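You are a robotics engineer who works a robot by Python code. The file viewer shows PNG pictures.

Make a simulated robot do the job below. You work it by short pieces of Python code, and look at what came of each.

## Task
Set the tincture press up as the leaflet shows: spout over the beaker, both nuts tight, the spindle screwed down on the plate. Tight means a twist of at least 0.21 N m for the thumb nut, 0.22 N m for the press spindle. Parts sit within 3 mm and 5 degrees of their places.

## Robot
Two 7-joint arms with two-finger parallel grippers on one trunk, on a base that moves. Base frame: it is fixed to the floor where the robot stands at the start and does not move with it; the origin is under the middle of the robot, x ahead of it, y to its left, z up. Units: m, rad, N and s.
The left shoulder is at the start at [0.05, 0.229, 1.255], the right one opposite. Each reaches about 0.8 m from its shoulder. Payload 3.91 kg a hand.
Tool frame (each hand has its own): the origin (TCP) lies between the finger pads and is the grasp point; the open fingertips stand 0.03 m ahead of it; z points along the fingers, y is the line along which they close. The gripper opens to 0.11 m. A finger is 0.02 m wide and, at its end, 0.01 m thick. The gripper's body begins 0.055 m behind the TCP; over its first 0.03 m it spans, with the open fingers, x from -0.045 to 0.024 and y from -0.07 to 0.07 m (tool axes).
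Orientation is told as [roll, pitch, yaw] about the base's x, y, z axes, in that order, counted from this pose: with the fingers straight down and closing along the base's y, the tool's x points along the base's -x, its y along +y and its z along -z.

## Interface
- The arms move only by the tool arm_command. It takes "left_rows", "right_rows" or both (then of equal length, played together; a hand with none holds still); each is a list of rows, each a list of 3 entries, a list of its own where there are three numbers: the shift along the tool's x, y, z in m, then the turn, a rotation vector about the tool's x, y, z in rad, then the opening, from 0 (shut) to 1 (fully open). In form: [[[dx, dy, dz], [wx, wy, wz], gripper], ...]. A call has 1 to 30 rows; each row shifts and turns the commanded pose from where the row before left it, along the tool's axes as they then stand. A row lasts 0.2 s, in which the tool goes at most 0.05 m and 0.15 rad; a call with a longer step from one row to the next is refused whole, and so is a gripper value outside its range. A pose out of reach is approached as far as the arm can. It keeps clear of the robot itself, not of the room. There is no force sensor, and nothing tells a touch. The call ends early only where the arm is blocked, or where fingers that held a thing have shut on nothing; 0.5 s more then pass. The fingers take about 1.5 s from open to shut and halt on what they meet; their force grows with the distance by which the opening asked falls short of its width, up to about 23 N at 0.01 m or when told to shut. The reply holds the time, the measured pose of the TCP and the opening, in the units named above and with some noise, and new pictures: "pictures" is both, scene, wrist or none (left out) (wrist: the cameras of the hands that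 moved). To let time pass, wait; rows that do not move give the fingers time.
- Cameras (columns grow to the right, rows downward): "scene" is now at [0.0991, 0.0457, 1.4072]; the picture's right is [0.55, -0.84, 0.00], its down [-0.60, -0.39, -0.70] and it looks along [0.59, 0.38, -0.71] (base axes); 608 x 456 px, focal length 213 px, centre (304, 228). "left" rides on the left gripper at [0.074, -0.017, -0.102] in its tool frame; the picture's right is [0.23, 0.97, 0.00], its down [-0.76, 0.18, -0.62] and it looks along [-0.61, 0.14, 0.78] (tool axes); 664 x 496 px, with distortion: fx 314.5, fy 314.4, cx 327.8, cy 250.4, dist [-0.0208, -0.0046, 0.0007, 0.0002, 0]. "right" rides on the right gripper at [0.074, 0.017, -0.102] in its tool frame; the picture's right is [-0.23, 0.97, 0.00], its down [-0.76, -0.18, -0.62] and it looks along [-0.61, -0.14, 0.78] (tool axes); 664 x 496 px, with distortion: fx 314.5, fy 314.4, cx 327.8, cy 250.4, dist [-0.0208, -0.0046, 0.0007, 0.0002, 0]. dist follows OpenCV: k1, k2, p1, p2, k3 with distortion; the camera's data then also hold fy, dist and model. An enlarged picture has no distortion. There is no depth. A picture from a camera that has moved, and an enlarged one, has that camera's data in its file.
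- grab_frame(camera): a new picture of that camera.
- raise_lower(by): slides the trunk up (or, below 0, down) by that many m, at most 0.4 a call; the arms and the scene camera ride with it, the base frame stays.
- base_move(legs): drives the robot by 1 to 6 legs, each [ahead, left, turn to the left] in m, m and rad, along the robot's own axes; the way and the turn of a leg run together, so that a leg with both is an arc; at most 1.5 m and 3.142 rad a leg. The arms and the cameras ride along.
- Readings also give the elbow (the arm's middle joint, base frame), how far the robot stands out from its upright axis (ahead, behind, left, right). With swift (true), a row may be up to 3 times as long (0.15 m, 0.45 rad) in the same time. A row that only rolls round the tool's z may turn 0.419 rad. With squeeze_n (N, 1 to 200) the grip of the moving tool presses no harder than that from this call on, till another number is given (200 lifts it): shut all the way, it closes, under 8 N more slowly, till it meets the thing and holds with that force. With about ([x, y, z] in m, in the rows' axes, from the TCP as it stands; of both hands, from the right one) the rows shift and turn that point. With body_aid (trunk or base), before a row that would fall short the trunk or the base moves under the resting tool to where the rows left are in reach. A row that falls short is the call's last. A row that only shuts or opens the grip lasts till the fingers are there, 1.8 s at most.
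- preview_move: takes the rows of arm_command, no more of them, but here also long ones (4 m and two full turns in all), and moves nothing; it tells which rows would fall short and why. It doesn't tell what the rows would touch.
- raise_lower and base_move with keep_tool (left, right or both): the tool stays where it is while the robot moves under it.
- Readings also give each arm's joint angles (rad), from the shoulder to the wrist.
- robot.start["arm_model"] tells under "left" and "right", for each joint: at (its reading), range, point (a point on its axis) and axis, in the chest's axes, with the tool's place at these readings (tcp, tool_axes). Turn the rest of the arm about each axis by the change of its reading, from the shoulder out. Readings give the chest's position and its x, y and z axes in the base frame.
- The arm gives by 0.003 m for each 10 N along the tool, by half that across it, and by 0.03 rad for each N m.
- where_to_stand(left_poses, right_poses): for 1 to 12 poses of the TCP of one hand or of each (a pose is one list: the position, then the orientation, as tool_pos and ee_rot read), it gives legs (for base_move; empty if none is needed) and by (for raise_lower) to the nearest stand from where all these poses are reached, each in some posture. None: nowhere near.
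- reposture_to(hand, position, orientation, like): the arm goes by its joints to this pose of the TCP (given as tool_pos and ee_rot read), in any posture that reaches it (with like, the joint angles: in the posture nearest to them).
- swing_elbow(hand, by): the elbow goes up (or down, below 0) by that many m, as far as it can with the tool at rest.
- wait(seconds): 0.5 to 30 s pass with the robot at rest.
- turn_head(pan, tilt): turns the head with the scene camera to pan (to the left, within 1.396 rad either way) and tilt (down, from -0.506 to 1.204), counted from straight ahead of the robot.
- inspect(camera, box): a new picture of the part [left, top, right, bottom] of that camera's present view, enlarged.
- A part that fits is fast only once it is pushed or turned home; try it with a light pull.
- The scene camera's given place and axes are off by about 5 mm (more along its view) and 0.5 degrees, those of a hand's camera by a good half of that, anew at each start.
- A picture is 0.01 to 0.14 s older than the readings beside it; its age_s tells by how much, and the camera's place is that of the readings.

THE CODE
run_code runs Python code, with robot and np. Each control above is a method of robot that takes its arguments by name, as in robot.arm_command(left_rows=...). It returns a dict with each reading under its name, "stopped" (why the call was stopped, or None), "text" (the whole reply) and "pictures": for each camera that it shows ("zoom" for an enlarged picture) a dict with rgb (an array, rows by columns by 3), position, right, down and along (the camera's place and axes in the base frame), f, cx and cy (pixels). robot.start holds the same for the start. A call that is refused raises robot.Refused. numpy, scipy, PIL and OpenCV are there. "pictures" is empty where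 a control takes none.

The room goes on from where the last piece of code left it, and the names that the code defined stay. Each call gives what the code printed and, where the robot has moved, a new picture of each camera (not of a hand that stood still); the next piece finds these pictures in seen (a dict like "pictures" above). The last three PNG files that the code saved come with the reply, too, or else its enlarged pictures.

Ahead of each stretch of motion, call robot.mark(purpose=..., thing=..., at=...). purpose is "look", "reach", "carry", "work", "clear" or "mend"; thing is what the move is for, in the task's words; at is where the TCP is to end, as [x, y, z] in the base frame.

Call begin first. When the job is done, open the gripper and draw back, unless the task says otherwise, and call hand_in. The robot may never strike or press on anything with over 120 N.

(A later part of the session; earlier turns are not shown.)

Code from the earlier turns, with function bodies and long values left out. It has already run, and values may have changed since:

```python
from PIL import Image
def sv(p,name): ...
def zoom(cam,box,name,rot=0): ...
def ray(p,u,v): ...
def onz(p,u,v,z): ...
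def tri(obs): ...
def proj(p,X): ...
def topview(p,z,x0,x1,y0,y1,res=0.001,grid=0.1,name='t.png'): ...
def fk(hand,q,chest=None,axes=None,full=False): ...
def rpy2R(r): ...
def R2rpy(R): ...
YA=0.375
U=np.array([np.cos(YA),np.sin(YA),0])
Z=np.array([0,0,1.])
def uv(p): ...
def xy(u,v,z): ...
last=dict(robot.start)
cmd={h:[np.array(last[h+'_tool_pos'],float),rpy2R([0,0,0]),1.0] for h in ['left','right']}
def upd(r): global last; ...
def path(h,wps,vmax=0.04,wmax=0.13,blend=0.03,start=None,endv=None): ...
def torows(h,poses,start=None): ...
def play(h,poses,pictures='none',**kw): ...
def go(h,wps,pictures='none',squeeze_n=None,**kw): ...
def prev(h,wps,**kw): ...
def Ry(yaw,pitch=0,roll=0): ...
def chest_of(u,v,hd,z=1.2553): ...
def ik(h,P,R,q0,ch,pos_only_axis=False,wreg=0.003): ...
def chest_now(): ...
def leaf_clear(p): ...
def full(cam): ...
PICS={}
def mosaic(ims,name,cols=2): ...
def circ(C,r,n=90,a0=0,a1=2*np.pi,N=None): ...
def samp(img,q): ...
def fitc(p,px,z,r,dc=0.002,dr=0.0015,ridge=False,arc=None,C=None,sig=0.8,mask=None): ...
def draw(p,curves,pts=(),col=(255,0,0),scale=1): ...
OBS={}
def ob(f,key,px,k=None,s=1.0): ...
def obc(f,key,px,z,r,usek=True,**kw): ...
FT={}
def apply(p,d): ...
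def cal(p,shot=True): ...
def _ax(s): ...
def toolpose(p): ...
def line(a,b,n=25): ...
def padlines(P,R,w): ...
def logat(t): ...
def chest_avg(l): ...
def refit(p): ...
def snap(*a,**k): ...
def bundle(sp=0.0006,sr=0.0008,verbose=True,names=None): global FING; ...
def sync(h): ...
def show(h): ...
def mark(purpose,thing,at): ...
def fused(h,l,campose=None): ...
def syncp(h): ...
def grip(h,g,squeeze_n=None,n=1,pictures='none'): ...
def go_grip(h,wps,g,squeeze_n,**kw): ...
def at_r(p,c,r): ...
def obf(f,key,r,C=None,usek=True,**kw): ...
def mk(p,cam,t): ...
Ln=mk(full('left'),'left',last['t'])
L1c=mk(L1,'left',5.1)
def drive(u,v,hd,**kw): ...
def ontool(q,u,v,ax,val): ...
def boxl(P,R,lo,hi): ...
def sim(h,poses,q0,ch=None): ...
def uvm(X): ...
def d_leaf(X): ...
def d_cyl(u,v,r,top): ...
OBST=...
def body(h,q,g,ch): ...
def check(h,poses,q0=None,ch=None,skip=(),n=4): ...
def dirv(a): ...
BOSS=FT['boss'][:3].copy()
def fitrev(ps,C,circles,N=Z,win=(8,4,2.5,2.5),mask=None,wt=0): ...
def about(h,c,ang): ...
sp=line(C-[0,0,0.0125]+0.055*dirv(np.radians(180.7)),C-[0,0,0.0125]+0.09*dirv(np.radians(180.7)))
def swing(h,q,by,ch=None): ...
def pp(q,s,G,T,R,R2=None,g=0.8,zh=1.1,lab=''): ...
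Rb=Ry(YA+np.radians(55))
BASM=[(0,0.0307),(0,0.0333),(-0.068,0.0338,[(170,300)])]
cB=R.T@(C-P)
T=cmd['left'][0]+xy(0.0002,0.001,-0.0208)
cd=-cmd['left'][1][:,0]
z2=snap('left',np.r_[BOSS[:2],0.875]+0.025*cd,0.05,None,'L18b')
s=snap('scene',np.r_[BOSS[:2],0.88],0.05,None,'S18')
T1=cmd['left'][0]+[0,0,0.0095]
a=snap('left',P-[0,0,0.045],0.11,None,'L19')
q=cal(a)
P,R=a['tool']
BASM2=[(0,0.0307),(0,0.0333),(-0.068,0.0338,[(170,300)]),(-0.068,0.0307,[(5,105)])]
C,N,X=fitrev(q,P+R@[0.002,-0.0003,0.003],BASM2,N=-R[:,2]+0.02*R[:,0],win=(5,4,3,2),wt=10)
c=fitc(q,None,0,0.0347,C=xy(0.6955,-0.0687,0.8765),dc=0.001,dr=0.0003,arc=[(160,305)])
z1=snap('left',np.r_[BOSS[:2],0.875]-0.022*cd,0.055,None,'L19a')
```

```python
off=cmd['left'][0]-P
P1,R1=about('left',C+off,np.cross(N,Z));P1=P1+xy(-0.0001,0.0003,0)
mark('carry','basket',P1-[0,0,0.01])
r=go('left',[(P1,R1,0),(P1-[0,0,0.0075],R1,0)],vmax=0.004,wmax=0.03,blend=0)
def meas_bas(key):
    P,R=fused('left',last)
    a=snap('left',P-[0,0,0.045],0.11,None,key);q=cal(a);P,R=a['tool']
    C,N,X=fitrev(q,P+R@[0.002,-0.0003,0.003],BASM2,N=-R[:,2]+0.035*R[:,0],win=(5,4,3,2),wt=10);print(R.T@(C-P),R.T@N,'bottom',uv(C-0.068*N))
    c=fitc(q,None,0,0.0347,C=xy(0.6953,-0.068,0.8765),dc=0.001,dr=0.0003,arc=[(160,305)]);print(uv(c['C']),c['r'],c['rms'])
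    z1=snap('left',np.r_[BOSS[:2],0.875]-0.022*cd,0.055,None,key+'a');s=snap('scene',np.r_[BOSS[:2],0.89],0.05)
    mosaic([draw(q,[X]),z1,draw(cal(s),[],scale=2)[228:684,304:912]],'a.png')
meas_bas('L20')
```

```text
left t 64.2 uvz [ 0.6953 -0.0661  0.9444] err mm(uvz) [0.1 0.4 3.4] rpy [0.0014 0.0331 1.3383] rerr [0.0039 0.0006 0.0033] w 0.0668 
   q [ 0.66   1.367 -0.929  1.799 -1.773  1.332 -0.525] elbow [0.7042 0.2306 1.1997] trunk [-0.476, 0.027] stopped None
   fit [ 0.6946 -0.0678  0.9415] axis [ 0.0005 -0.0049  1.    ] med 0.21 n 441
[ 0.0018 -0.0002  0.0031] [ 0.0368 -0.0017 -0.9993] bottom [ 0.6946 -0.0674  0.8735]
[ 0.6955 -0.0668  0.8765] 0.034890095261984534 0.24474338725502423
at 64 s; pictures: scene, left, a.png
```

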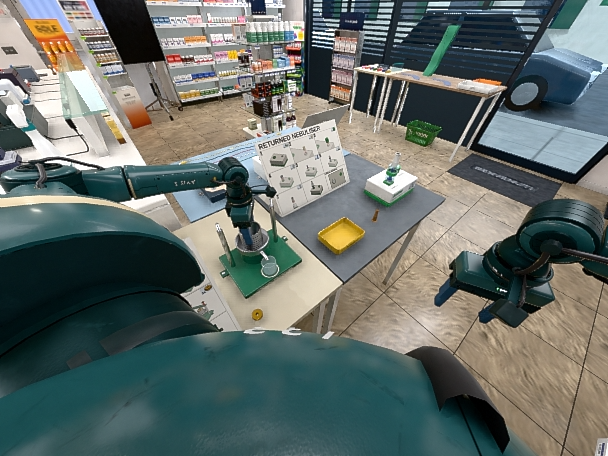

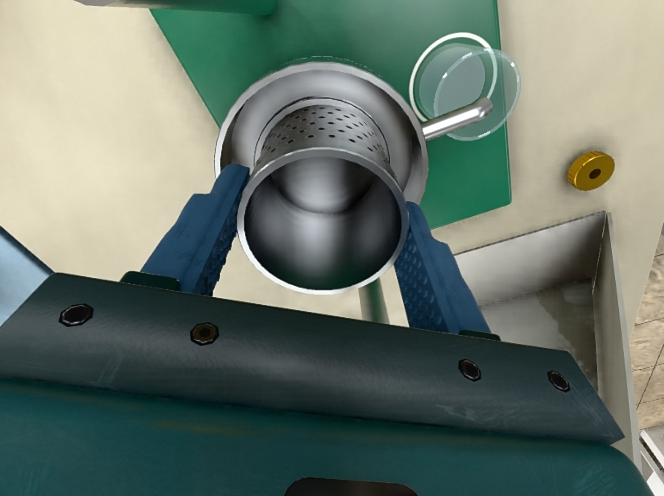

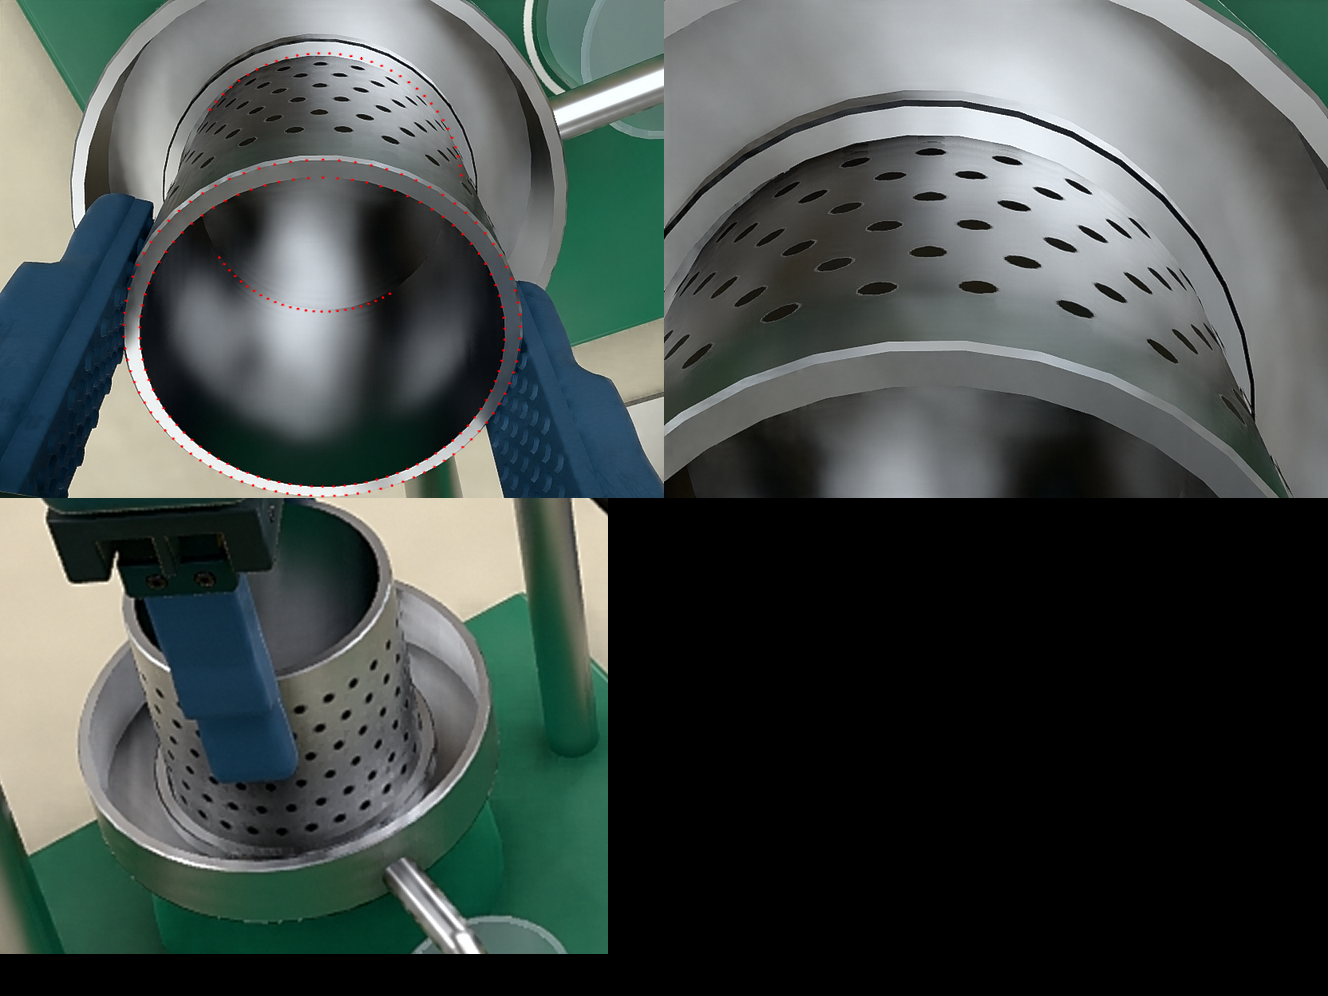

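```python
T=cmd['left'][0]+xy(0.0004,0.0003,-0.0025);R1=cmd['left'][1]
mark('carry','basket',T)
r=play('left',[(T,R1,0),(T,R1,0),(T,R1,0.72)])
cmd['left'][0]=cmd['left'][0]+[0,0,0.003];T=cmd['left'][0]
BAG=FT['bagtop'][:3].copy();Gg=BAG+[0,0,0.030-0.015]
ps=path('left',[(T+[0,0,0.04],R1,0.72),(T+[0,0,0.115],Rb,0.72),(xy(0.80,-0.03,1.05),Rb,0.72),(Gg+[0,0,0.1],Rb,0.68),(Gg+[0,0,0.03],Rb,0.68)],blend=[0.01,0.04,0.06,0.05]);check('left',ps,skip=('basket','bag'))
t=robot.preview_move(left_rows=torows('left',ps+[(Gg,Rb,0.68)]))['text'];print(t)
if t.startswith('every'):
    mark('reach','herb bag',Gg)
    r=play('left',ps)
    a=snap('left',BAG-[0,0,0.015],0.09,None,'L21');c=fitc(cal(a),None,0,0.024,C=BAG,dc=0.002,dr=0.0005);print(uv(c['C']),c['r'],c['rms'],uv(a['tool'][0]))
    s=snap('scene',np.r_[BOSS[:2],0.9],0.1,None,'S21');c2=fitc(cal(s),None,0,0.0307,C=np.r_[BOSS[:2],0.9395],dc=0.003,dr=0.0005);print(uv(c2['C']),c2['r'],c2['rms'])
    mosaic([draw(cal(a),[circ(BAG,0.024)]),draw(cal(s),[circ(np.r_[BOSS[:2],0.9395],0.0307),circ(np.r_[BOSS[:2],0.891],0.0548),sp])],'a.png')
```

```text
left t 65.2 uvz [ 0.696  -0.065   0.9407] err mm(uvz) [0.4 1.1 2.1] rpy [-0.0007  0.0393  1.3369] rerr [-0.0026  0.      0.002 ] w 0.0791 
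   q [ 0.648  1.372 -0.93   1.799 -1.772  1.311 -0.531] elbow [0.7055 0.2351 1.2014] trunk [-0.476, 0.027] stopped None
  rows 15 clear: [(('body', 'postL'), np.float64(0.014), 0), (('fing', 'postL'), np.float64(0.03), 4), (('cam', 'postR'), np.float64(0.039), 0), (('body', 'postR'), np.float64(0.041), 0)]
  qend [ 0.57  1.59 -1.27  1.01 -1.14  1.01 -1.63] elbow [0.7003 0.2785 1.2492] err 0.0000 q7 range [-1.63 -0.51]
every row is in reach
left t 68.5 uvz [0.9297 0.1593 0.9047] err mm(uvz) [-0.2  1.1 -2.2] rpy [0.0013 0.0025 1.3346] rerr [-0.0021  0.0018 -0.0003] w 0.076 
   q [ 0.585  1.59  -1.286  1.005 -1.129  1.007 -1.637] elbow [0.6999 0.2788 1.2473] trunk [-0.476, 0.027] stopped None
[0.9306 0.1583 0.8619] 0.02405441283890623 0.2298544573724769 [0.9299 0.1594 0.9045]
[ 0.6952 -0.0665  0.9395] 0.030777237508493458 0.13273704216969812
at 68 s; pictures: scene, left, a.png
```

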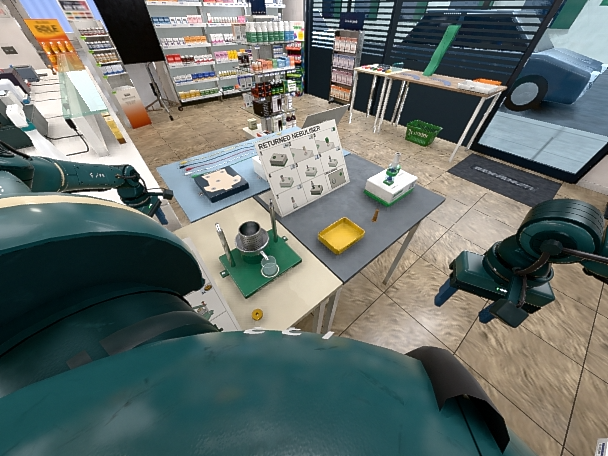

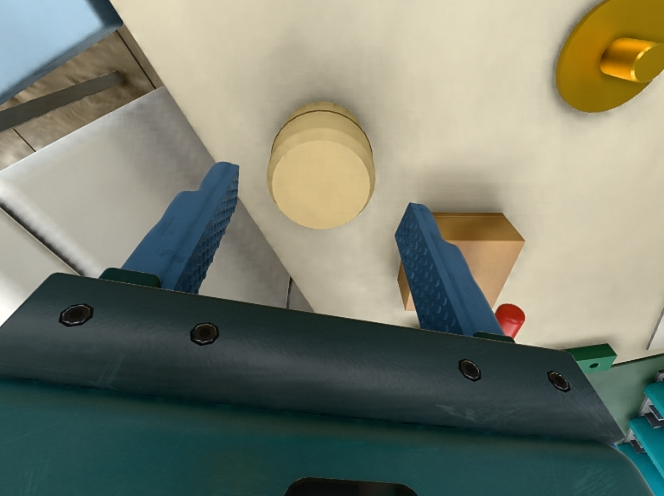

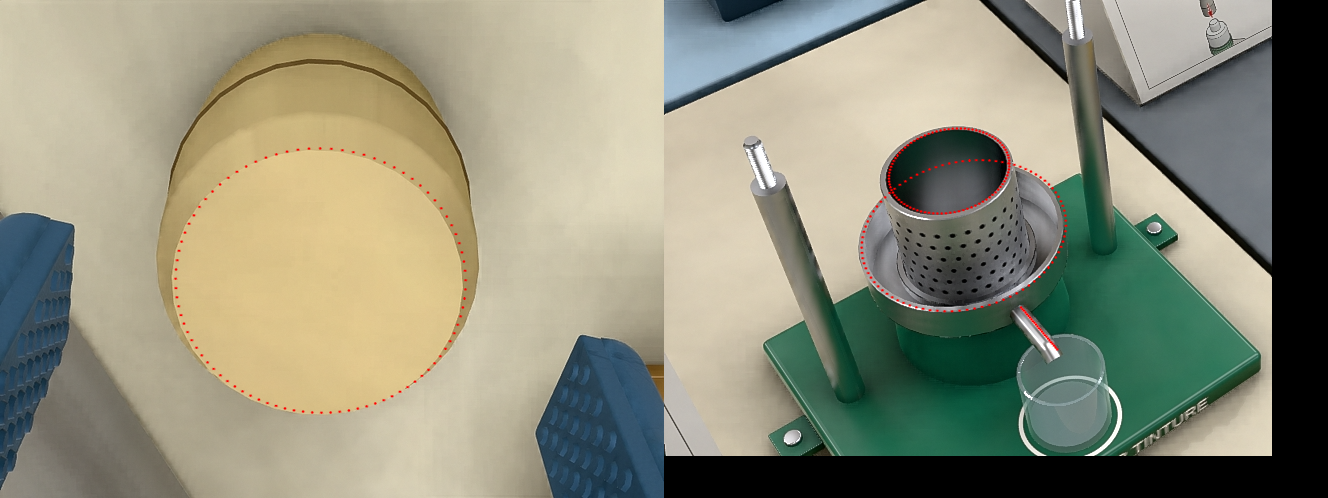

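```python
G=cmd['left'][0]+(c['C']+[0,0,0.0145]-a['tool'][0])
mark('reach','herb bag',G)
ps=path('left',[(G,Rb,0.66)],vmax=0.015)
r=play('left',ps+[ps[-1],(G,Rb,0),(G,Rb,0)])
a=snap('left',BAG-[0,0,0.015],0.09,None,'L22');q=cal(a)
for rr,dz in [(0.024,0),(0.0285,0.008),(0.029,0.03),(0.0285,0.052)]:
    c=fitc(q,None,0,rr,C=BAG-[0,0,dz],dc=0.001,dr=0.0006,arc=None if dz==0 else [(175,295)]);print(uv(c['C']),c['r'],c['rms'])
BAGM=[(0,0.024),(-0.030,0.0288,[(180,290)]),(-0.052,0.0283,[(185,285)])]
C,N,X=fitrev(q,BAG,BAGM,win=(6,4,3,2),wt=100);P,R=a['tool'];cG=R.T@(C-P);print(cG,R.T@N)
Image.fromarray(draw(q,[X])).save('a.png')
```

```text
left t 70.4 uvz [0.9298 0.1572 0.877 ] err mm(uvz) [-0.9  0.2 -1.8] rpy [0.002  0.0017 1.3349] rerr [-0.0012  0.0023 -0.    ] w 0.0545 
   q [ 0.562  1.518 -1.299  0.93  -1.112  0.974 -1.663] elbow [0.7054 0.2664 1.231 ] trunk [-0.476, 0.027] stopped None
[0.9305 0.158  0.8619] 0.023971443282424867 0.22377829150322348
[0.931  0.1591 0.8539] 0.028049254893070006 0.5135703453640122
[0.9303 0.1575 0.8319] 0.028708962509658785 0.2331062253506907
[0.93   0.1568 0.8099] 0.02700655137782262 0.17421878374278973
   fit [0.9306 0.1582 0.8616] axis [-0.0036 -0.0011  1.    ] med 0.26 n 268
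[-0.0013 -0.0001  0.0154] [ 0.0047  0.0042 -1.    ]
at 70 s; pictures: scene, left, a.png
```

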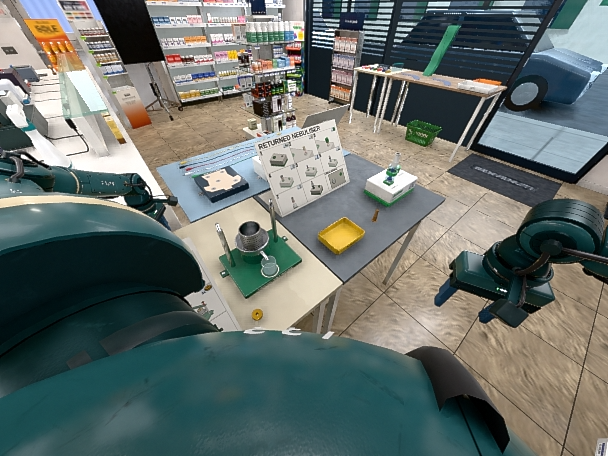

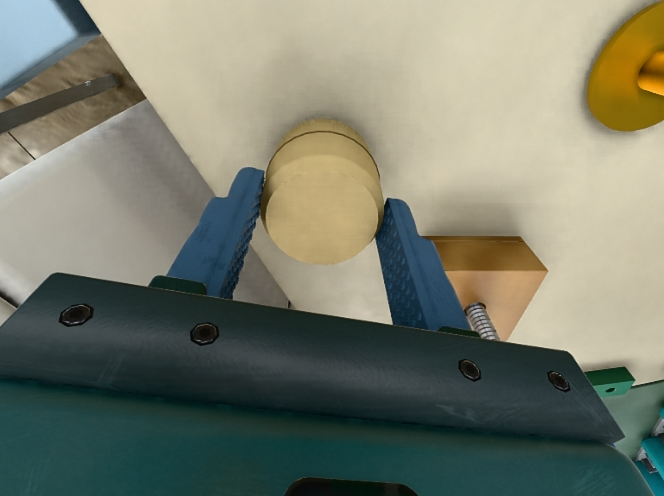

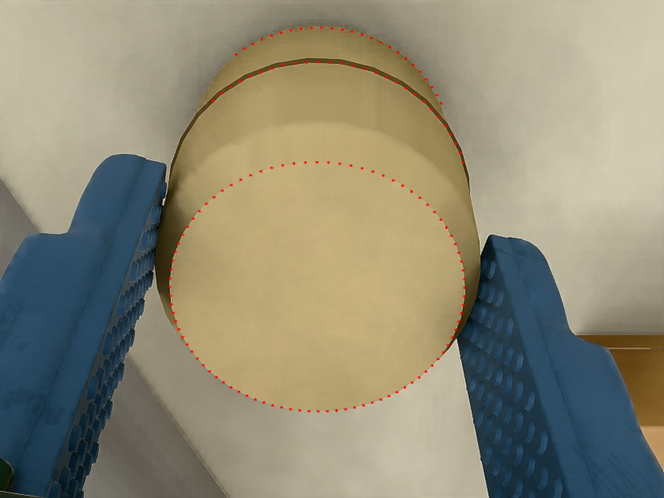

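```python
BK=xy(0.6958,-0.0668,0.9385)
Tg=BK+[0,0,0.06+0.012]-Rb@cG
syncp('left');G0=cmd['left'][0]
ps=path('left',[(G0+[0,0,0.13],None,0),(xy(0.80,-0.04,1.065),None,0),(Tg+[0,0,0.04],None,0),(Tg,None,0)],blend=[0.07,0.06,0.03],vmax=0.03);check('left',ps,skip=('basket','bag'))
mark('carry','herb bag',BK+[0,0,0.032])
r=play('left',ps)
P,R=fused('left',last)
a=snap('left',P-[0,0,0.055],0.1,None,'L23');q=cal(a);P,R=a['tool']
C,N,X=fitrev(q,P+R@cG,BAGM,N=-R[:,2],win=(6,4,3,2),wt=100);print(R.T@(C-P),R.T@N,'bottom',uv(C-0.06*N))
for rr in (0.0307,0.0333):
    c=fitc(q,None,0,rr,C=BK,dc=0.0015,dr=0.0004,arc=[(150,320)]);print(uv(c['C']),c['r'],c['rms'])
b=snap('left',FT['bk2'][:3]-[0,0,0.02],0.09,None,'L23ring');obf('ring','L23ring',0.0281,usek=False,dc=0.002)
s=snap('scene',BK,0.08,None,'S23')
mosaic([draw(q,[X,circ(c['C'],c['r'])]),s],'a.png')
```

```text
rows 19 clear: [(('body', 'spindle'), np.float64(0.04), 0), (('fing', 'postR'), np.float64(0.063), 18), (('fing', 'postL'), np.float64(0.063), 17), (('body', 'postL'), np.float64(0.07), 18)]
  qend [ 0.76  1.39 -0.8   1.86 -1.7   1.58 -0.51] elbow [0.707  0.2326 1.2159] err 0.0000 q7 range [-1.65 -0.5 ]
left t 74.6 uvz [ 0.695  -0.0672  1.0261] err mm(uvz) [-0.   0.6  0.2] rpy [0.0016 0.0023 1.3352] rerr [-0.0018  0.0021  0.0003] w 0.0545 
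   q [ 0.771  1.4   -0.813  1.866 -1.695  1.573 -0.506] elbow [0.7063 0.2319 1.2178] trunk [-0.476, 0.027] stopped None
   fit [ 0.6959 -0.066   1.0107] axis [-0.0042  0.0007  1.    ] med 0.33 n 270
[-0.0012 -0.0001  0.0154] [ 0.0051  0.0054 -1.    ] bottom [ 0.6961 -0.066   0.9507]
[ 0.6947 -0.0663  0.9385] 0.031120849650844044 0.12957416397554222
[ 0.6945 -0.067   0.9385] 0.03365344738508229 0.3436518262672234
ring L23ring [298.9 236.6] uv [ 0.6031 -0.069   0.8184] r 0.0280 rms 0.13 n 110
at 75 s; pictures: scene, left, a.png
```

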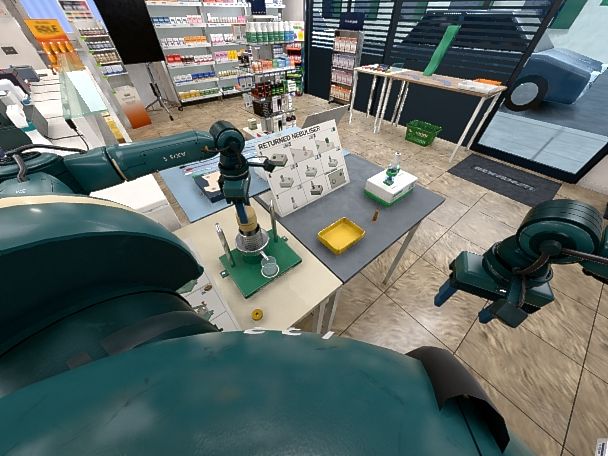

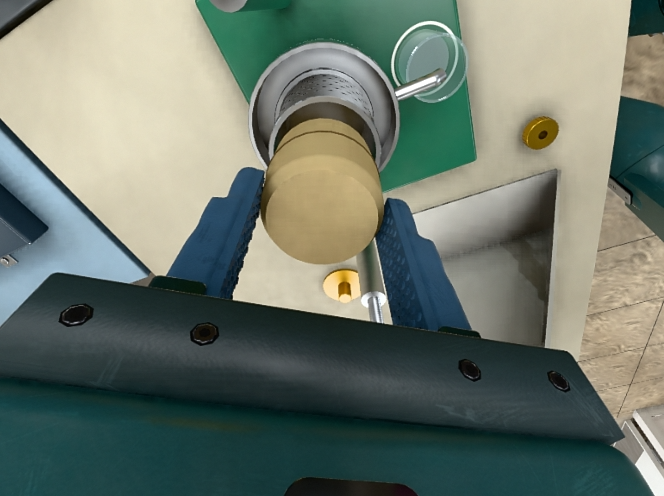

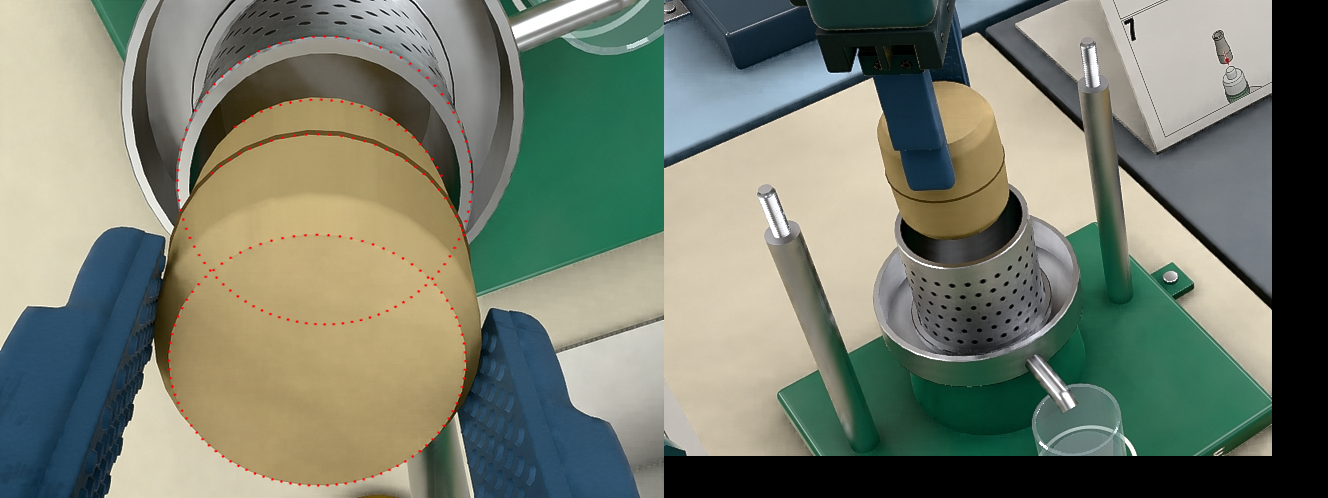

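```python
T=cmd['left'][0]+xy(-0.0015,-0.0007,0.9717-1.0261)
mark('carry','herb bag',T)
r=go('left',[(T+[0,0,0.047],None,0),(T,None,0)],vmax=0.012,blend=0.003)
a=snap('left',BK,0.1,None,'L24');q=cal(a);P,R=a['tool']
C,N,X=fitrev(q,P+R@cG,BAGM[:1],N=-R[:,2],win=(6,4,3,2),wt=100);print(R.T@(C-P))
if abs(P[2]-0.9717)<0.003 and np.linalg.norm(R.T@(C-P)-cG)<0.0025:
    r=grip('left',0.58,n=2)
    b=snap('left',BK,0.1,None,'L25');mosaic([a,b],'a.png')
    q=cal(b)
    c=fitc(q,None,0,0.0308,C=xy(0.6945,-0.0668,0.94),dc=0.0015,dr=0.0004);print(uv(c['C']),c['r'],c['rms'],uv(at_r(q,c,0.0308)))
else: sv(a,'a.png')
```

```text
left t 76.3 uvz [ 0.6946 -0.0675  0.9713] err mm(uvz) [ 1.1  1.  -0.1] rpy [0.0016 0.0026 1.3348] rerr [-0.0021  0.0022 -0.0002] w 0.0545 
   q [ 0.682  1.365 -0.869  1.826 -1.768  1.442 -0.511] elbow [0.7041 0.2325 1.2042] trunk [-0.476, 0.027] stopped None
   fit [ 0.6953 -0.0664  0.9563] axis [0.0013 0.0021 1.    ] med 0.18 n 158
[-0.0011 -0.0001  0.0152]
left t 77.1 uvz [ 0.6946 -0.0675  0.9714] err mm(uvz) [ 1.1  1.  -0.1] rpy [0.0016 0.0025 1.3348] rerr [-0.0021  0.0021 -0.0002] w 0.0636 
   q [ 0.682  1.365 -0.869  1.826 -1.768  1.442 -0.511] elbow [0.7041 0.2325 1.2042] trunk [-0.476, 0.027] stopped None
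[ 0.6945 -0.0667  0.94  ] 0.03093975345152435 0.14467944068904026 [ 0.6944 -0.067   0.9406]
at 77 s; pictures: scene, left, a.png
```

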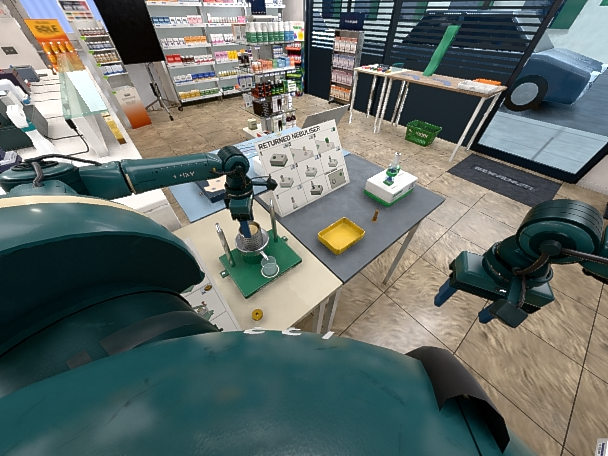

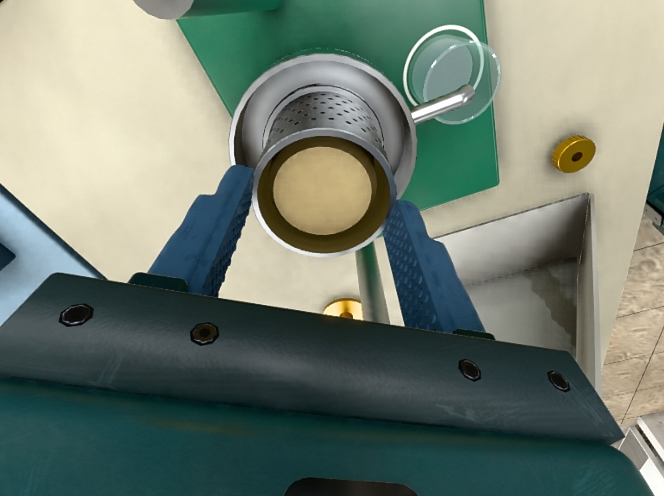

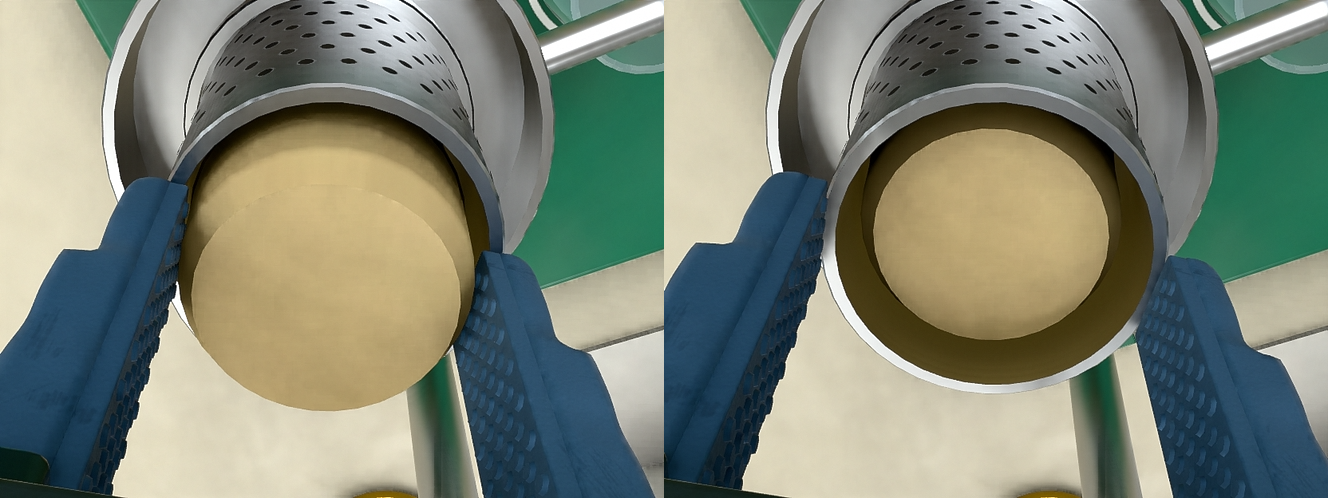

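```python
c=fitc(q,None,0,0.024,C=xy(0.695,-0.0668,0.932),dc=0.003,dr=0.0008);print('bag',uv(c['C']),c['r'],c['rms'],uv(at_r(q,c,0.024)))
PL=FT['plate'][:3].copy();Gl=np.r_[PL[:2],0.841]
syncp('left');T=cmd['left'][0]
ps=path('left',[(T+[0,0,0.085],Rb,0.5),(xy(0.78,-0.03,1.07),Rb,0.35),(Gl+[0,0,0.2]+0.01*U,Rb,0.32),(Gl+[0,0,0.03],Rb,0.32)],blend=[0.04,0.05,0.09]);check('left',ps+[(Gl,Rb,0.32)],skip=('basket','bag'))
t=robot.preview_move(left_rows=torows('left',ps+[(Gl,Rb,0.32)]))['text'];print(t)
```

```text
bag [ 0.6954 -0.0665  0.932 ] 0.02398817306618477 0.18762660909776677 [ 0.6954 -0.0664  0.9319]
  rows 16 clear: [(('body', 'postL'), np.float64(0.034), 0), (('fing', 'postL'), np.float64(0.043), 3), (('cam', 'postL'), np.float64(0.044), 15), (('body', 'postR'), np.float64(0.047), 0)]
  qend [ 0.65  1.76 -1.66  1.74 -1.56  0.56 -0.96] elbow [0.6872 0.3122 1.2853] err 0.0000 q7 range [-1.1 -0.5]
every row is in reach
at 77 s; pictures: scene
```

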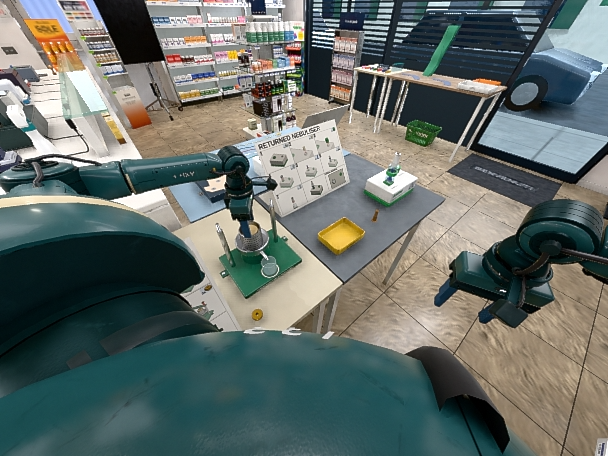

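```python
mark('reach','plate',Gl)
r=play('left',ps)
a=snap('left',PL+[0,0,0.01],0.08,None,'L26');q=cal(a)
c=fitc(q,None,0,0.03,C=PL,dc=0.002,dr=0.0005);print(uv(c['C']),c['r'],c['rms'],uv(a['tool'][0]))
c2=fitc(q,None,0,0.0082,C=FT['knob'][:3],dc=0.002,dr=0.0004);print(uv(c2['C']),c2['r'],c2['rms'])
Image.fromarray(draw(q,[circ(c['C'],c['r']),circ(c2['C'],c2['r'])])).save('a.png')
```

```text
left t 80.6 uvz [0.7581 0.1675 0.8705] err mm(uvz) [-1.7 -1.6 -0.5] rpy [-0.0021  0.0021  1.3359] rerr [-0.0026 -0.0016  0.0009] w 0.0343 
   q [ 0.698  1.836 -1.642  1.812 -1.555  0.627 -0.965] elbow [0.6796 0.3291 1.3034] trunk [-0.476, 0.027] stopped None
[0.7593 0.1688 0.806 ] 0.029786857798343808 0.3659143214921633 [0.7582 0.1673 0.8708]
[0.7592 0.1686 0.8303] 0.007931242298804276 0.14010836495753456
at 81 s; pictures: scene, left, a.png
```

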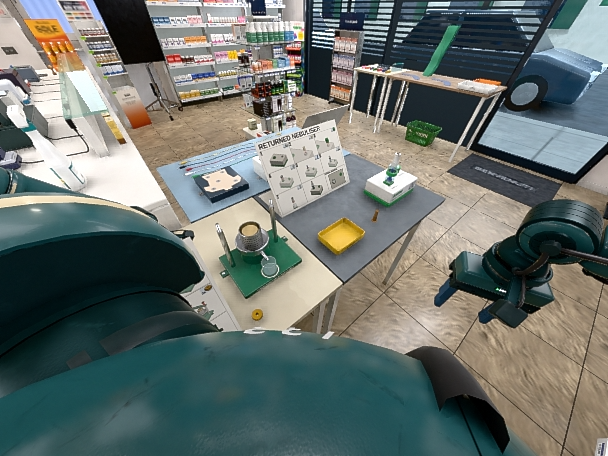

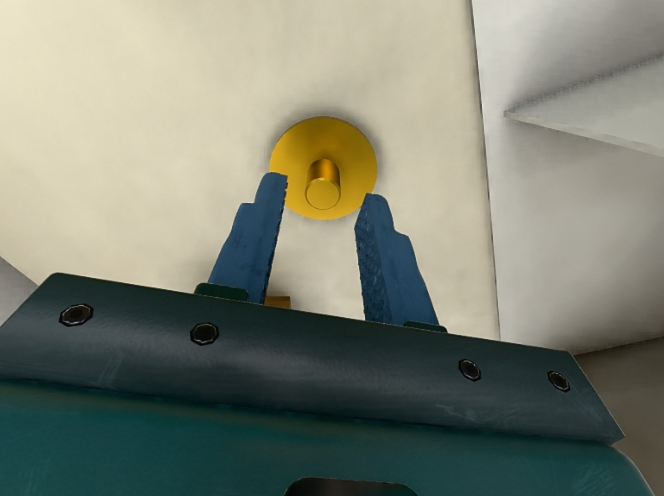

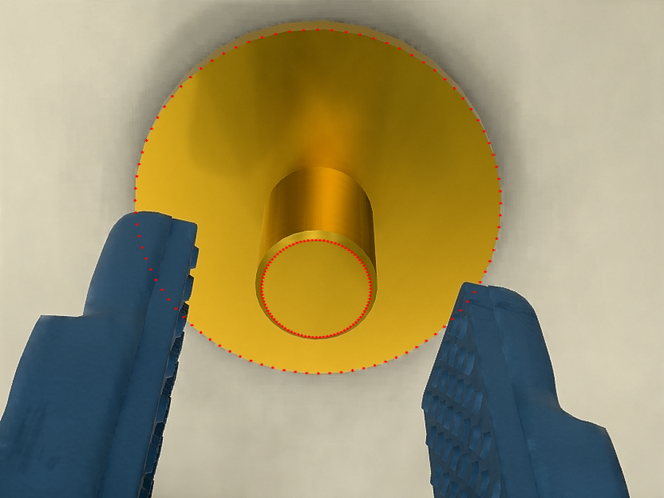

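```python
G=cmd['left'][0]+(np.r_[c2['C'][:2],0.841]-a['tool'][0])
mark('reach','plate',G)
ps=path('left',[(G,Rb,0.3)],vmax=0.015)
r=play('left',ps+[ps[-1],(G,Rb,0),(G,Rb,0)])
a=snap('left',PL+[0,0,0.01],0.08,None,'L27');q=cal(a)
PLM=[(0,0.0298,[(170,305),(10,100)]),(0.0243,0.008),(-0.004,0.0298,[(200,280)])]
C,N,X=fitrev(q,c['C'],PLM,win=(5,3,2),wt=30);P,R=a['tool'];cP=R.T@(C-P);print(cP,R.T@N)
BK=xy(0.6945,-0.0668,0.940)
Tl=BK+[0,0,0.012]-Rb@cP
syncp('left');G0=cmd['left'][0]
ps=path('left',[(G0+[0,0,0.2]+0.01*U,None,0),(xy(0.78,-0.03,1.07),None,0),(Tl+[0,0,0.085],None,0),(Tl,None,0)],blend=[0.09,0.05,0.04],vmax=0.035);check('left',ps,skip=('basket','bag'))
if 0.012<last['left_gripper_width']<0.022:
    mark('carry','plate',Tl-[0,0,0.016])
    r=play('left',ps)
    P,R=fused('left',last)
    b=snap('left',P-[0,0,0.035],0.085,None,'L28');q2=cal(b);P,R=b['tool']
    C,N,X2=fitrev(q2,P+R@cP,PLM,N=-R[:,2],win=(4,3,2),wt=30);print(R.T@(C-P),R.T@N)
    c=fitc(q2,None,0,0.031,C=BK,dc=0.0015,dr=0.0003,arc=[(165,305)]);print(uv(c['C']),c['r'],c['rms'])
    mosaic([draw(q,[X]),draw(q2,[X2,circ(c['C'],c['r'])])],'a.png')
```

```text
left t 82.5 uvz [0.7609 0.1698 0.8425] err mm(uvz) [ 0.2 -0.7  1.2] rpy [-0.0034  0.0016  1.3358] rerr [-0.0024 -0.0029  0.0008] w 0.0173 
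   q [ 0.672  1.763 -1.681  1.74  -1.559  0.56  -0.963] elbow [0.6867 0.3156 1.2895] trunk [-0.476, 0.027] stopped None
   fit [0.7604 0.1682 0.8064] axis [-0.0248  0.0083  0.9997] med 0.30 n 261
[ 0.0015 -0.0002  0.0363] [ 0.0095  0.0213 -0.9997]
  rows 18 clear: [(('body', 'postL'), np.float64(0.034), 17), (('cam', 'postL'), np.float64(0.046), 0), (('body', 'postR'), np.float64(0.05), 17), (('fing', 'postL'), np.float64(0.06), 15)]
  qend [ 0.67  1.38 -0.81  1.85 -1.75  1.49 -0.51] elbow [0.7055 0.2335 1.2075] err 0.0000 q7 range [-1.1  -0.51]
left t 86.5 uvz [ 0.6953 -0.0637  0.9863] err mm(uvz) [ 0.1  1.8 -2. ] rpy [ 0.0001 -0.      1.3352] rerr [0.0001 0.0001 0.0003] w 0.0173 
   q [ 0.698  1.391 -0.855  1.848 -1.744  1.466 -0.51 ] elbow [0.7056 0.2353 1.2092] trunk [-0.476, 0.027] stopped None
   fit [ 0.6948 -0.0651  0.9502] axis [ 0.0016 -0.005   1.    ] med 0.31 n 313
[ 0.0014 -0.0002  0.0363] [ 0.0038 -0.0042 -1.    ]
[ 0.6944 -0.067   0.94  ] 0.030784886393485485 0.1416667246464041
at 87 s; pictures: scene, left, a.png
```

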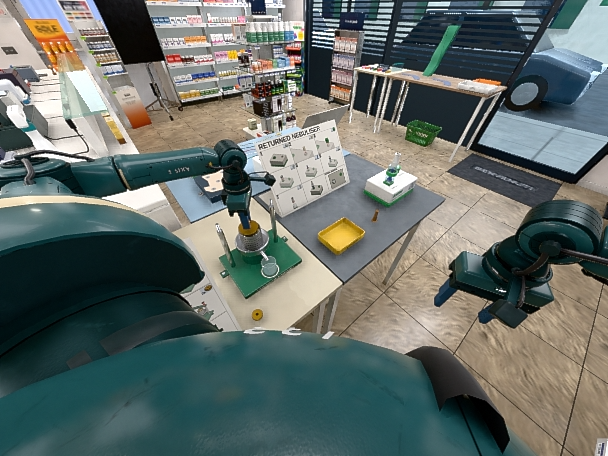

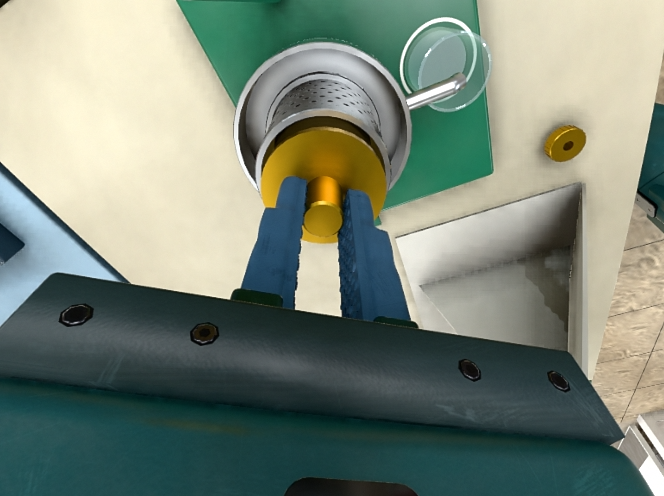

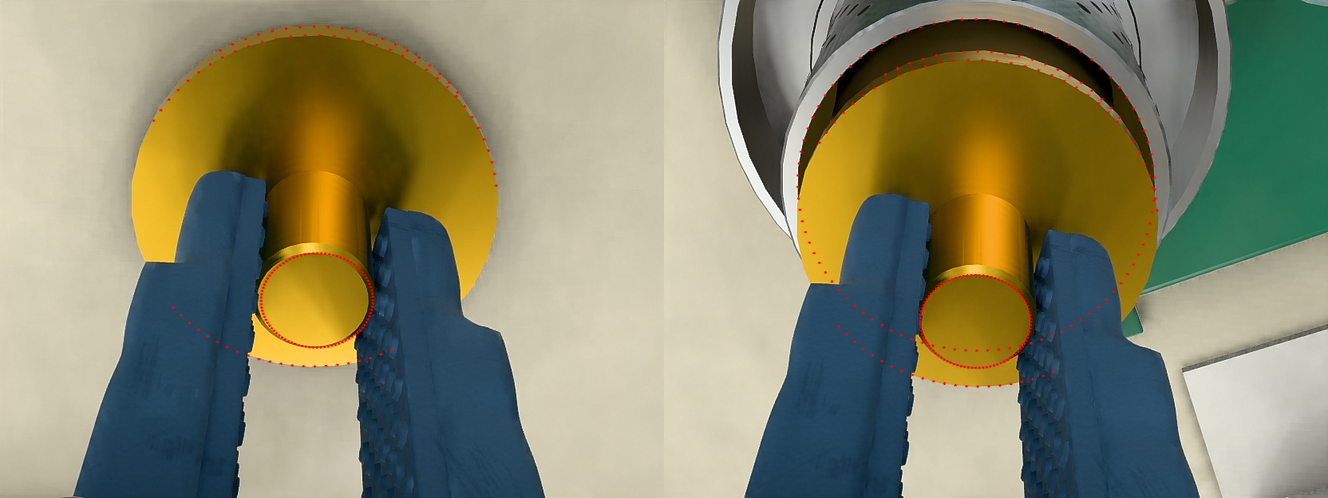

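```python
T=cmd['left'][0]+xy(-0.0005,-0.0019,-0.0047)
r=go('left',[(T,None,0)],vmax=0.005)
def meas_pl(key):
    P,R=fused('left',last)
    b=snap('left',P-[0,0,0.037],0.075,None,key);q2=cal(b);P,R=b['tool']
    C=P+R@[0.0014,-0.0002,0.0363];print('plate',uv(C))
    c=fitc(q2,None,0,0.0308,C=BK,dc=0.0012,dr=0.0002,arc=[(160,310)]);print(uv(c['C']),c['r'],c['rms'])
    c2=fitc(q2,None,0,0.0334,C=c['C'],dc=0.0005,dr=0.0002,arc=[(160,310)]);print(uv(c2['C']),c2['r'],c2['rms'])
    s=snap('scene',BK,0.05)
    mosaic([draw(q2,[circ(C,0.0298),circ(c['C'],c['r'])]),draw(cal(s),[],scale=2)[228:684,304:912]],'a.png');return C,c['C']
C,Ck=meas_pl('L29')
```

```text
left t 87.3 uvz [ 0.6947 -0.0664  0.9818] err mm(uvz) [-0.   1.  -1.8] rpy [-0.0001 -0.0006  1.3337] rerr [ 0.0006 -0.0003 -0.0012] w 0.0173 
   q [ 0.696  1.377 -0.859  1.84  -1.756  1.464 -0.51 ] elbow [0.7039 0.2305 1.2112] trunk [-0.476, 0.027] stopped None
plate [ 0.6941 -0.0676  0.9458]
[ 0.694  -0.0671  0.94  ] 0.030789136759527373 0.25711767779353456
[ 0.6939 -0.0674  0.94  ] 0.03369566523484763 0.24255919317475613
at 87 s; pictures: scene, left, a.png
```

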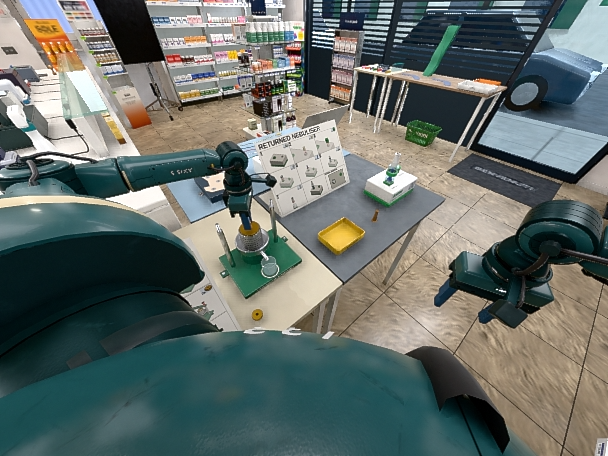

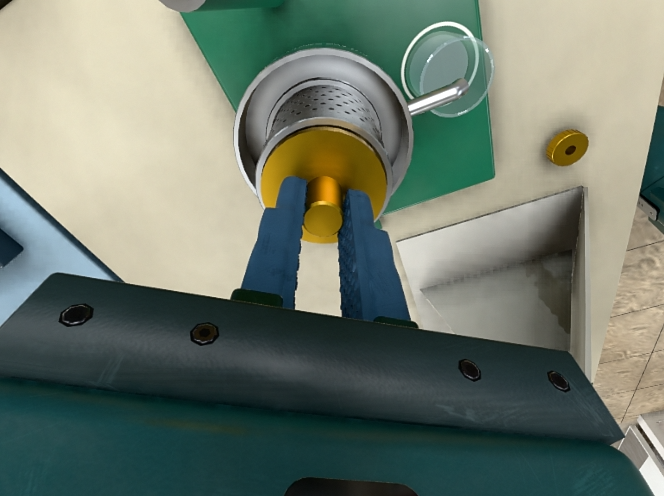

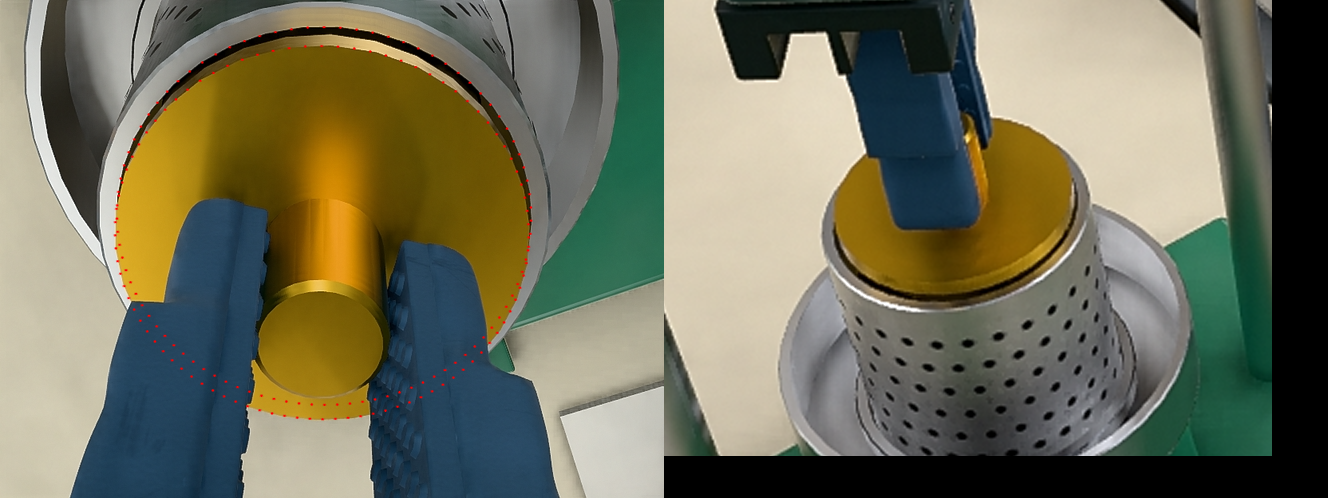

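```python
T=cmd['left'][0]+xy(0,0.0003,-0.0095)
mark('carry','plate',T)
r=go('left',[(T,None,0)],vmax=0.005)
if fused('left',last)[0][2]<0.9745:
    mark('clear','plate',T)
    r=grip('left',0.27,n=1)
P,R=fused('left',last)
b=snap('left',P-[0,0,0.037],0.08,None,'L30');q2=cal(b)
C,N,X2=fitrev(q2,xy(0.6943,-0.067,0.9363),[(0,0.0298,[(-20,130)]),(0.0243,0.008)],win=(6,4,3,2),wt=30)
s=snap('scene',BK,0.05)
mosaic([draw(q2,[X2]),draw(cal(s),[],scale=2)[228:684,304:912]],'a.png')
```

```text
left t 88.3 uvz [ 0.694  -0.0663  0.9738] err mm(uvz) [-0.7  0.8 -0.2] rpy [-0.0011  0.      1.3349] rerr [-0.0003 -0.0011 -0.0001] w 0.0173 
   q [ 0.682  1.372 -0.867  1.834 -1.766  1.443 -0.508] elbow [0.7067 0.2307 1.2061] trunk [-0.476, 0.027] stopped None
left t 88.9 uvz [ 0.6945 -0.0658  0.973 ] err mm(uvz) [-0.1  1.3 -1. ] rpy [-0.0015 -0.0007  1.3346] rerr [ 0.0003 -0.0016 -0.0004] w 0.0292 
   q [ 0.682  1.372 -0.869  1.834 -1.768  1.442 -0.508] elbow [0.7057 0.2304 1.203 ] trunk [-0.476, 0.027] stopped None
   fit [ 0.6943 -0.0664  0.9368] axis [-0.0073 -0.0076  0.9999] med 0.22 n 228
at 89 s; pictures: scene, left, a.png
```

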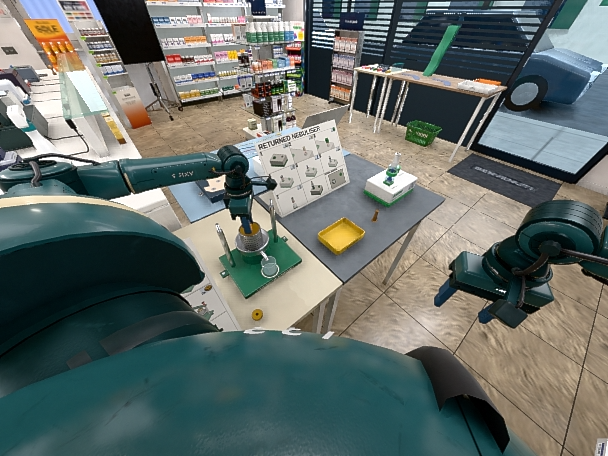

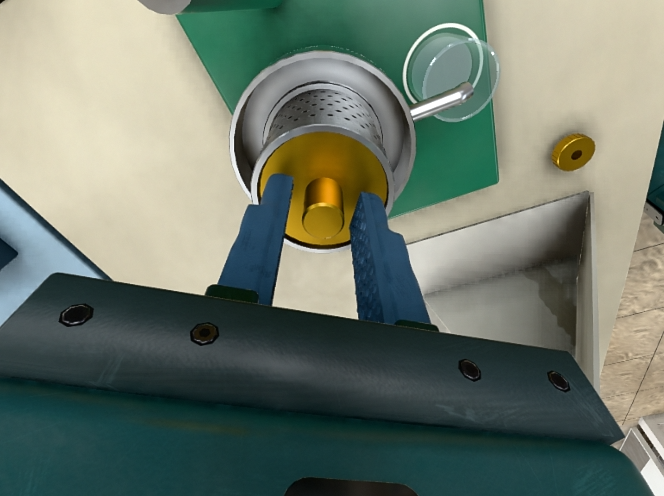

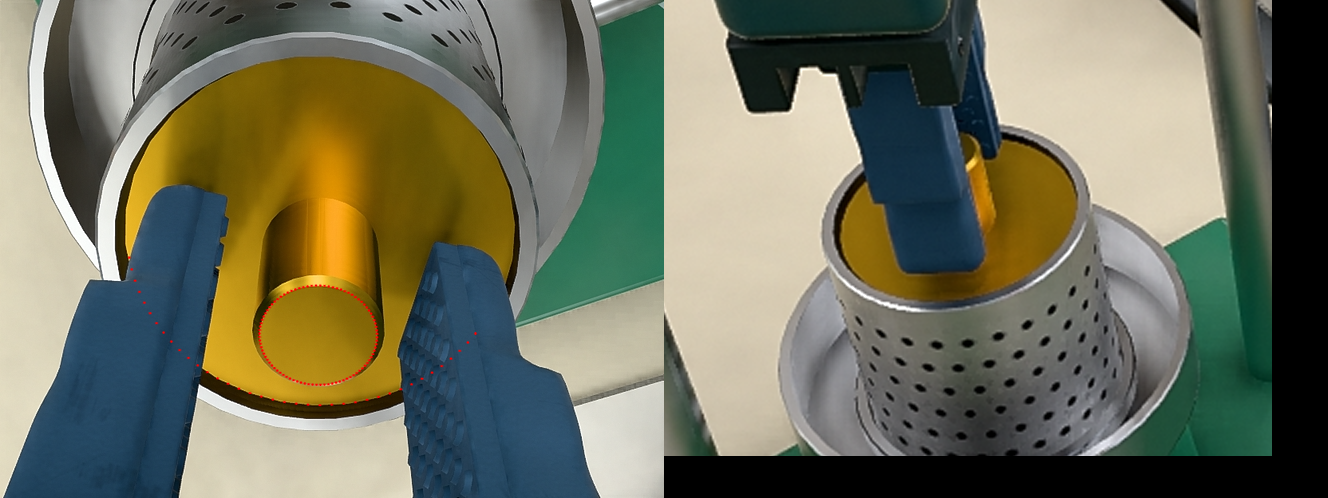

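```python
L2f=Ln
x=tri([(L1c,318,267),(L2f,432,259)]);print(uv(x[0]),x[1])
x=tri([(L1c,246,301),(L2f,388,306)]);print('blue top corner',uv(x[0]),x[1])
x=tri([(L1c,251,284),(L2f,384,281)]);print('blue bottom corner',uv(x[0]),x[1])
print(uv(onz(L1c,318,267,0.802)))
OBST.pop('basket');OBST.pop('bag');OBST['stack']=d_cyl(0.695,-0.067,0.034,0.94);OBST['knob']=d_cyl(0.695,-0.067,0.009,0.962)
d=FT['barF'][:3]-FT['barN'][:3];d[2]=0;d/=np.linalg.norm(d);ybar=np.arctan2(d[1],d[0]);print(np.degrees(ybar-YA))
Gr=np.r_[FT['barC'][:2],0.834]+0.017*d;Rr=Ry(ybar+np.pi)
T=cmd['left'][0]
ps=path('left',[(T+[0,0,0.04],Rb,0.3),(T+[0,0,0.09],Rb,0.3),(xy(0.79,0.0,1.07),Ry(YA+1.3),0.42),(xy(0.83,0.36,1.03),Ry(YA+2.6),0.42),(Gr+[0,0,0.12],Rr,0.42),(Gr+[0,0,0.04],Rr,0.42)],blend=[0,0.04,0.08,0.09,0.05]);check('left',ps+[(Gr,Rr,0.42)],n=7)
t=robot.preview_move(left_rows=torows('left',ps+[(Gr,Rr,0.42)]))['text'];print(t)
```

```text
[0.8159 0.7423 0.5982] [0.0082 0.0082]
blue top corner [0.9331 0.5759 0.8598] [0.0091 0.0091]
blue bottom corner [0.9305 0.5726 0.7935] [0.0001 0.0001]
[0.7488 0.5642 0.802 ]
-9.25508738579672
  rows 23 clear: [(('fing', 'knob'), np.float64(0.007), 0), (('fing', 'stack'), np.float64(0.019), 0), (('body', 'postL'), np.float64(0.036), 0), (('fing', 'postL'), np.float64(0.04), 3), (('fore', 'leaflet'), np.float64(0.049), 22), (('body', 'postR'), np.float64(0.049), 0), (('fing', 'postR'), np.float64(0.056), 1)]
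  qend [ 1.77  2.13 -2.57  0.87 -1.02  0.88 -0.32] elbow [0.6105 0.4191 1.2085] err 0.0121 q7 range [-0.51 -0.26]
every row is in reach
at 89 s; pictures: scene
```

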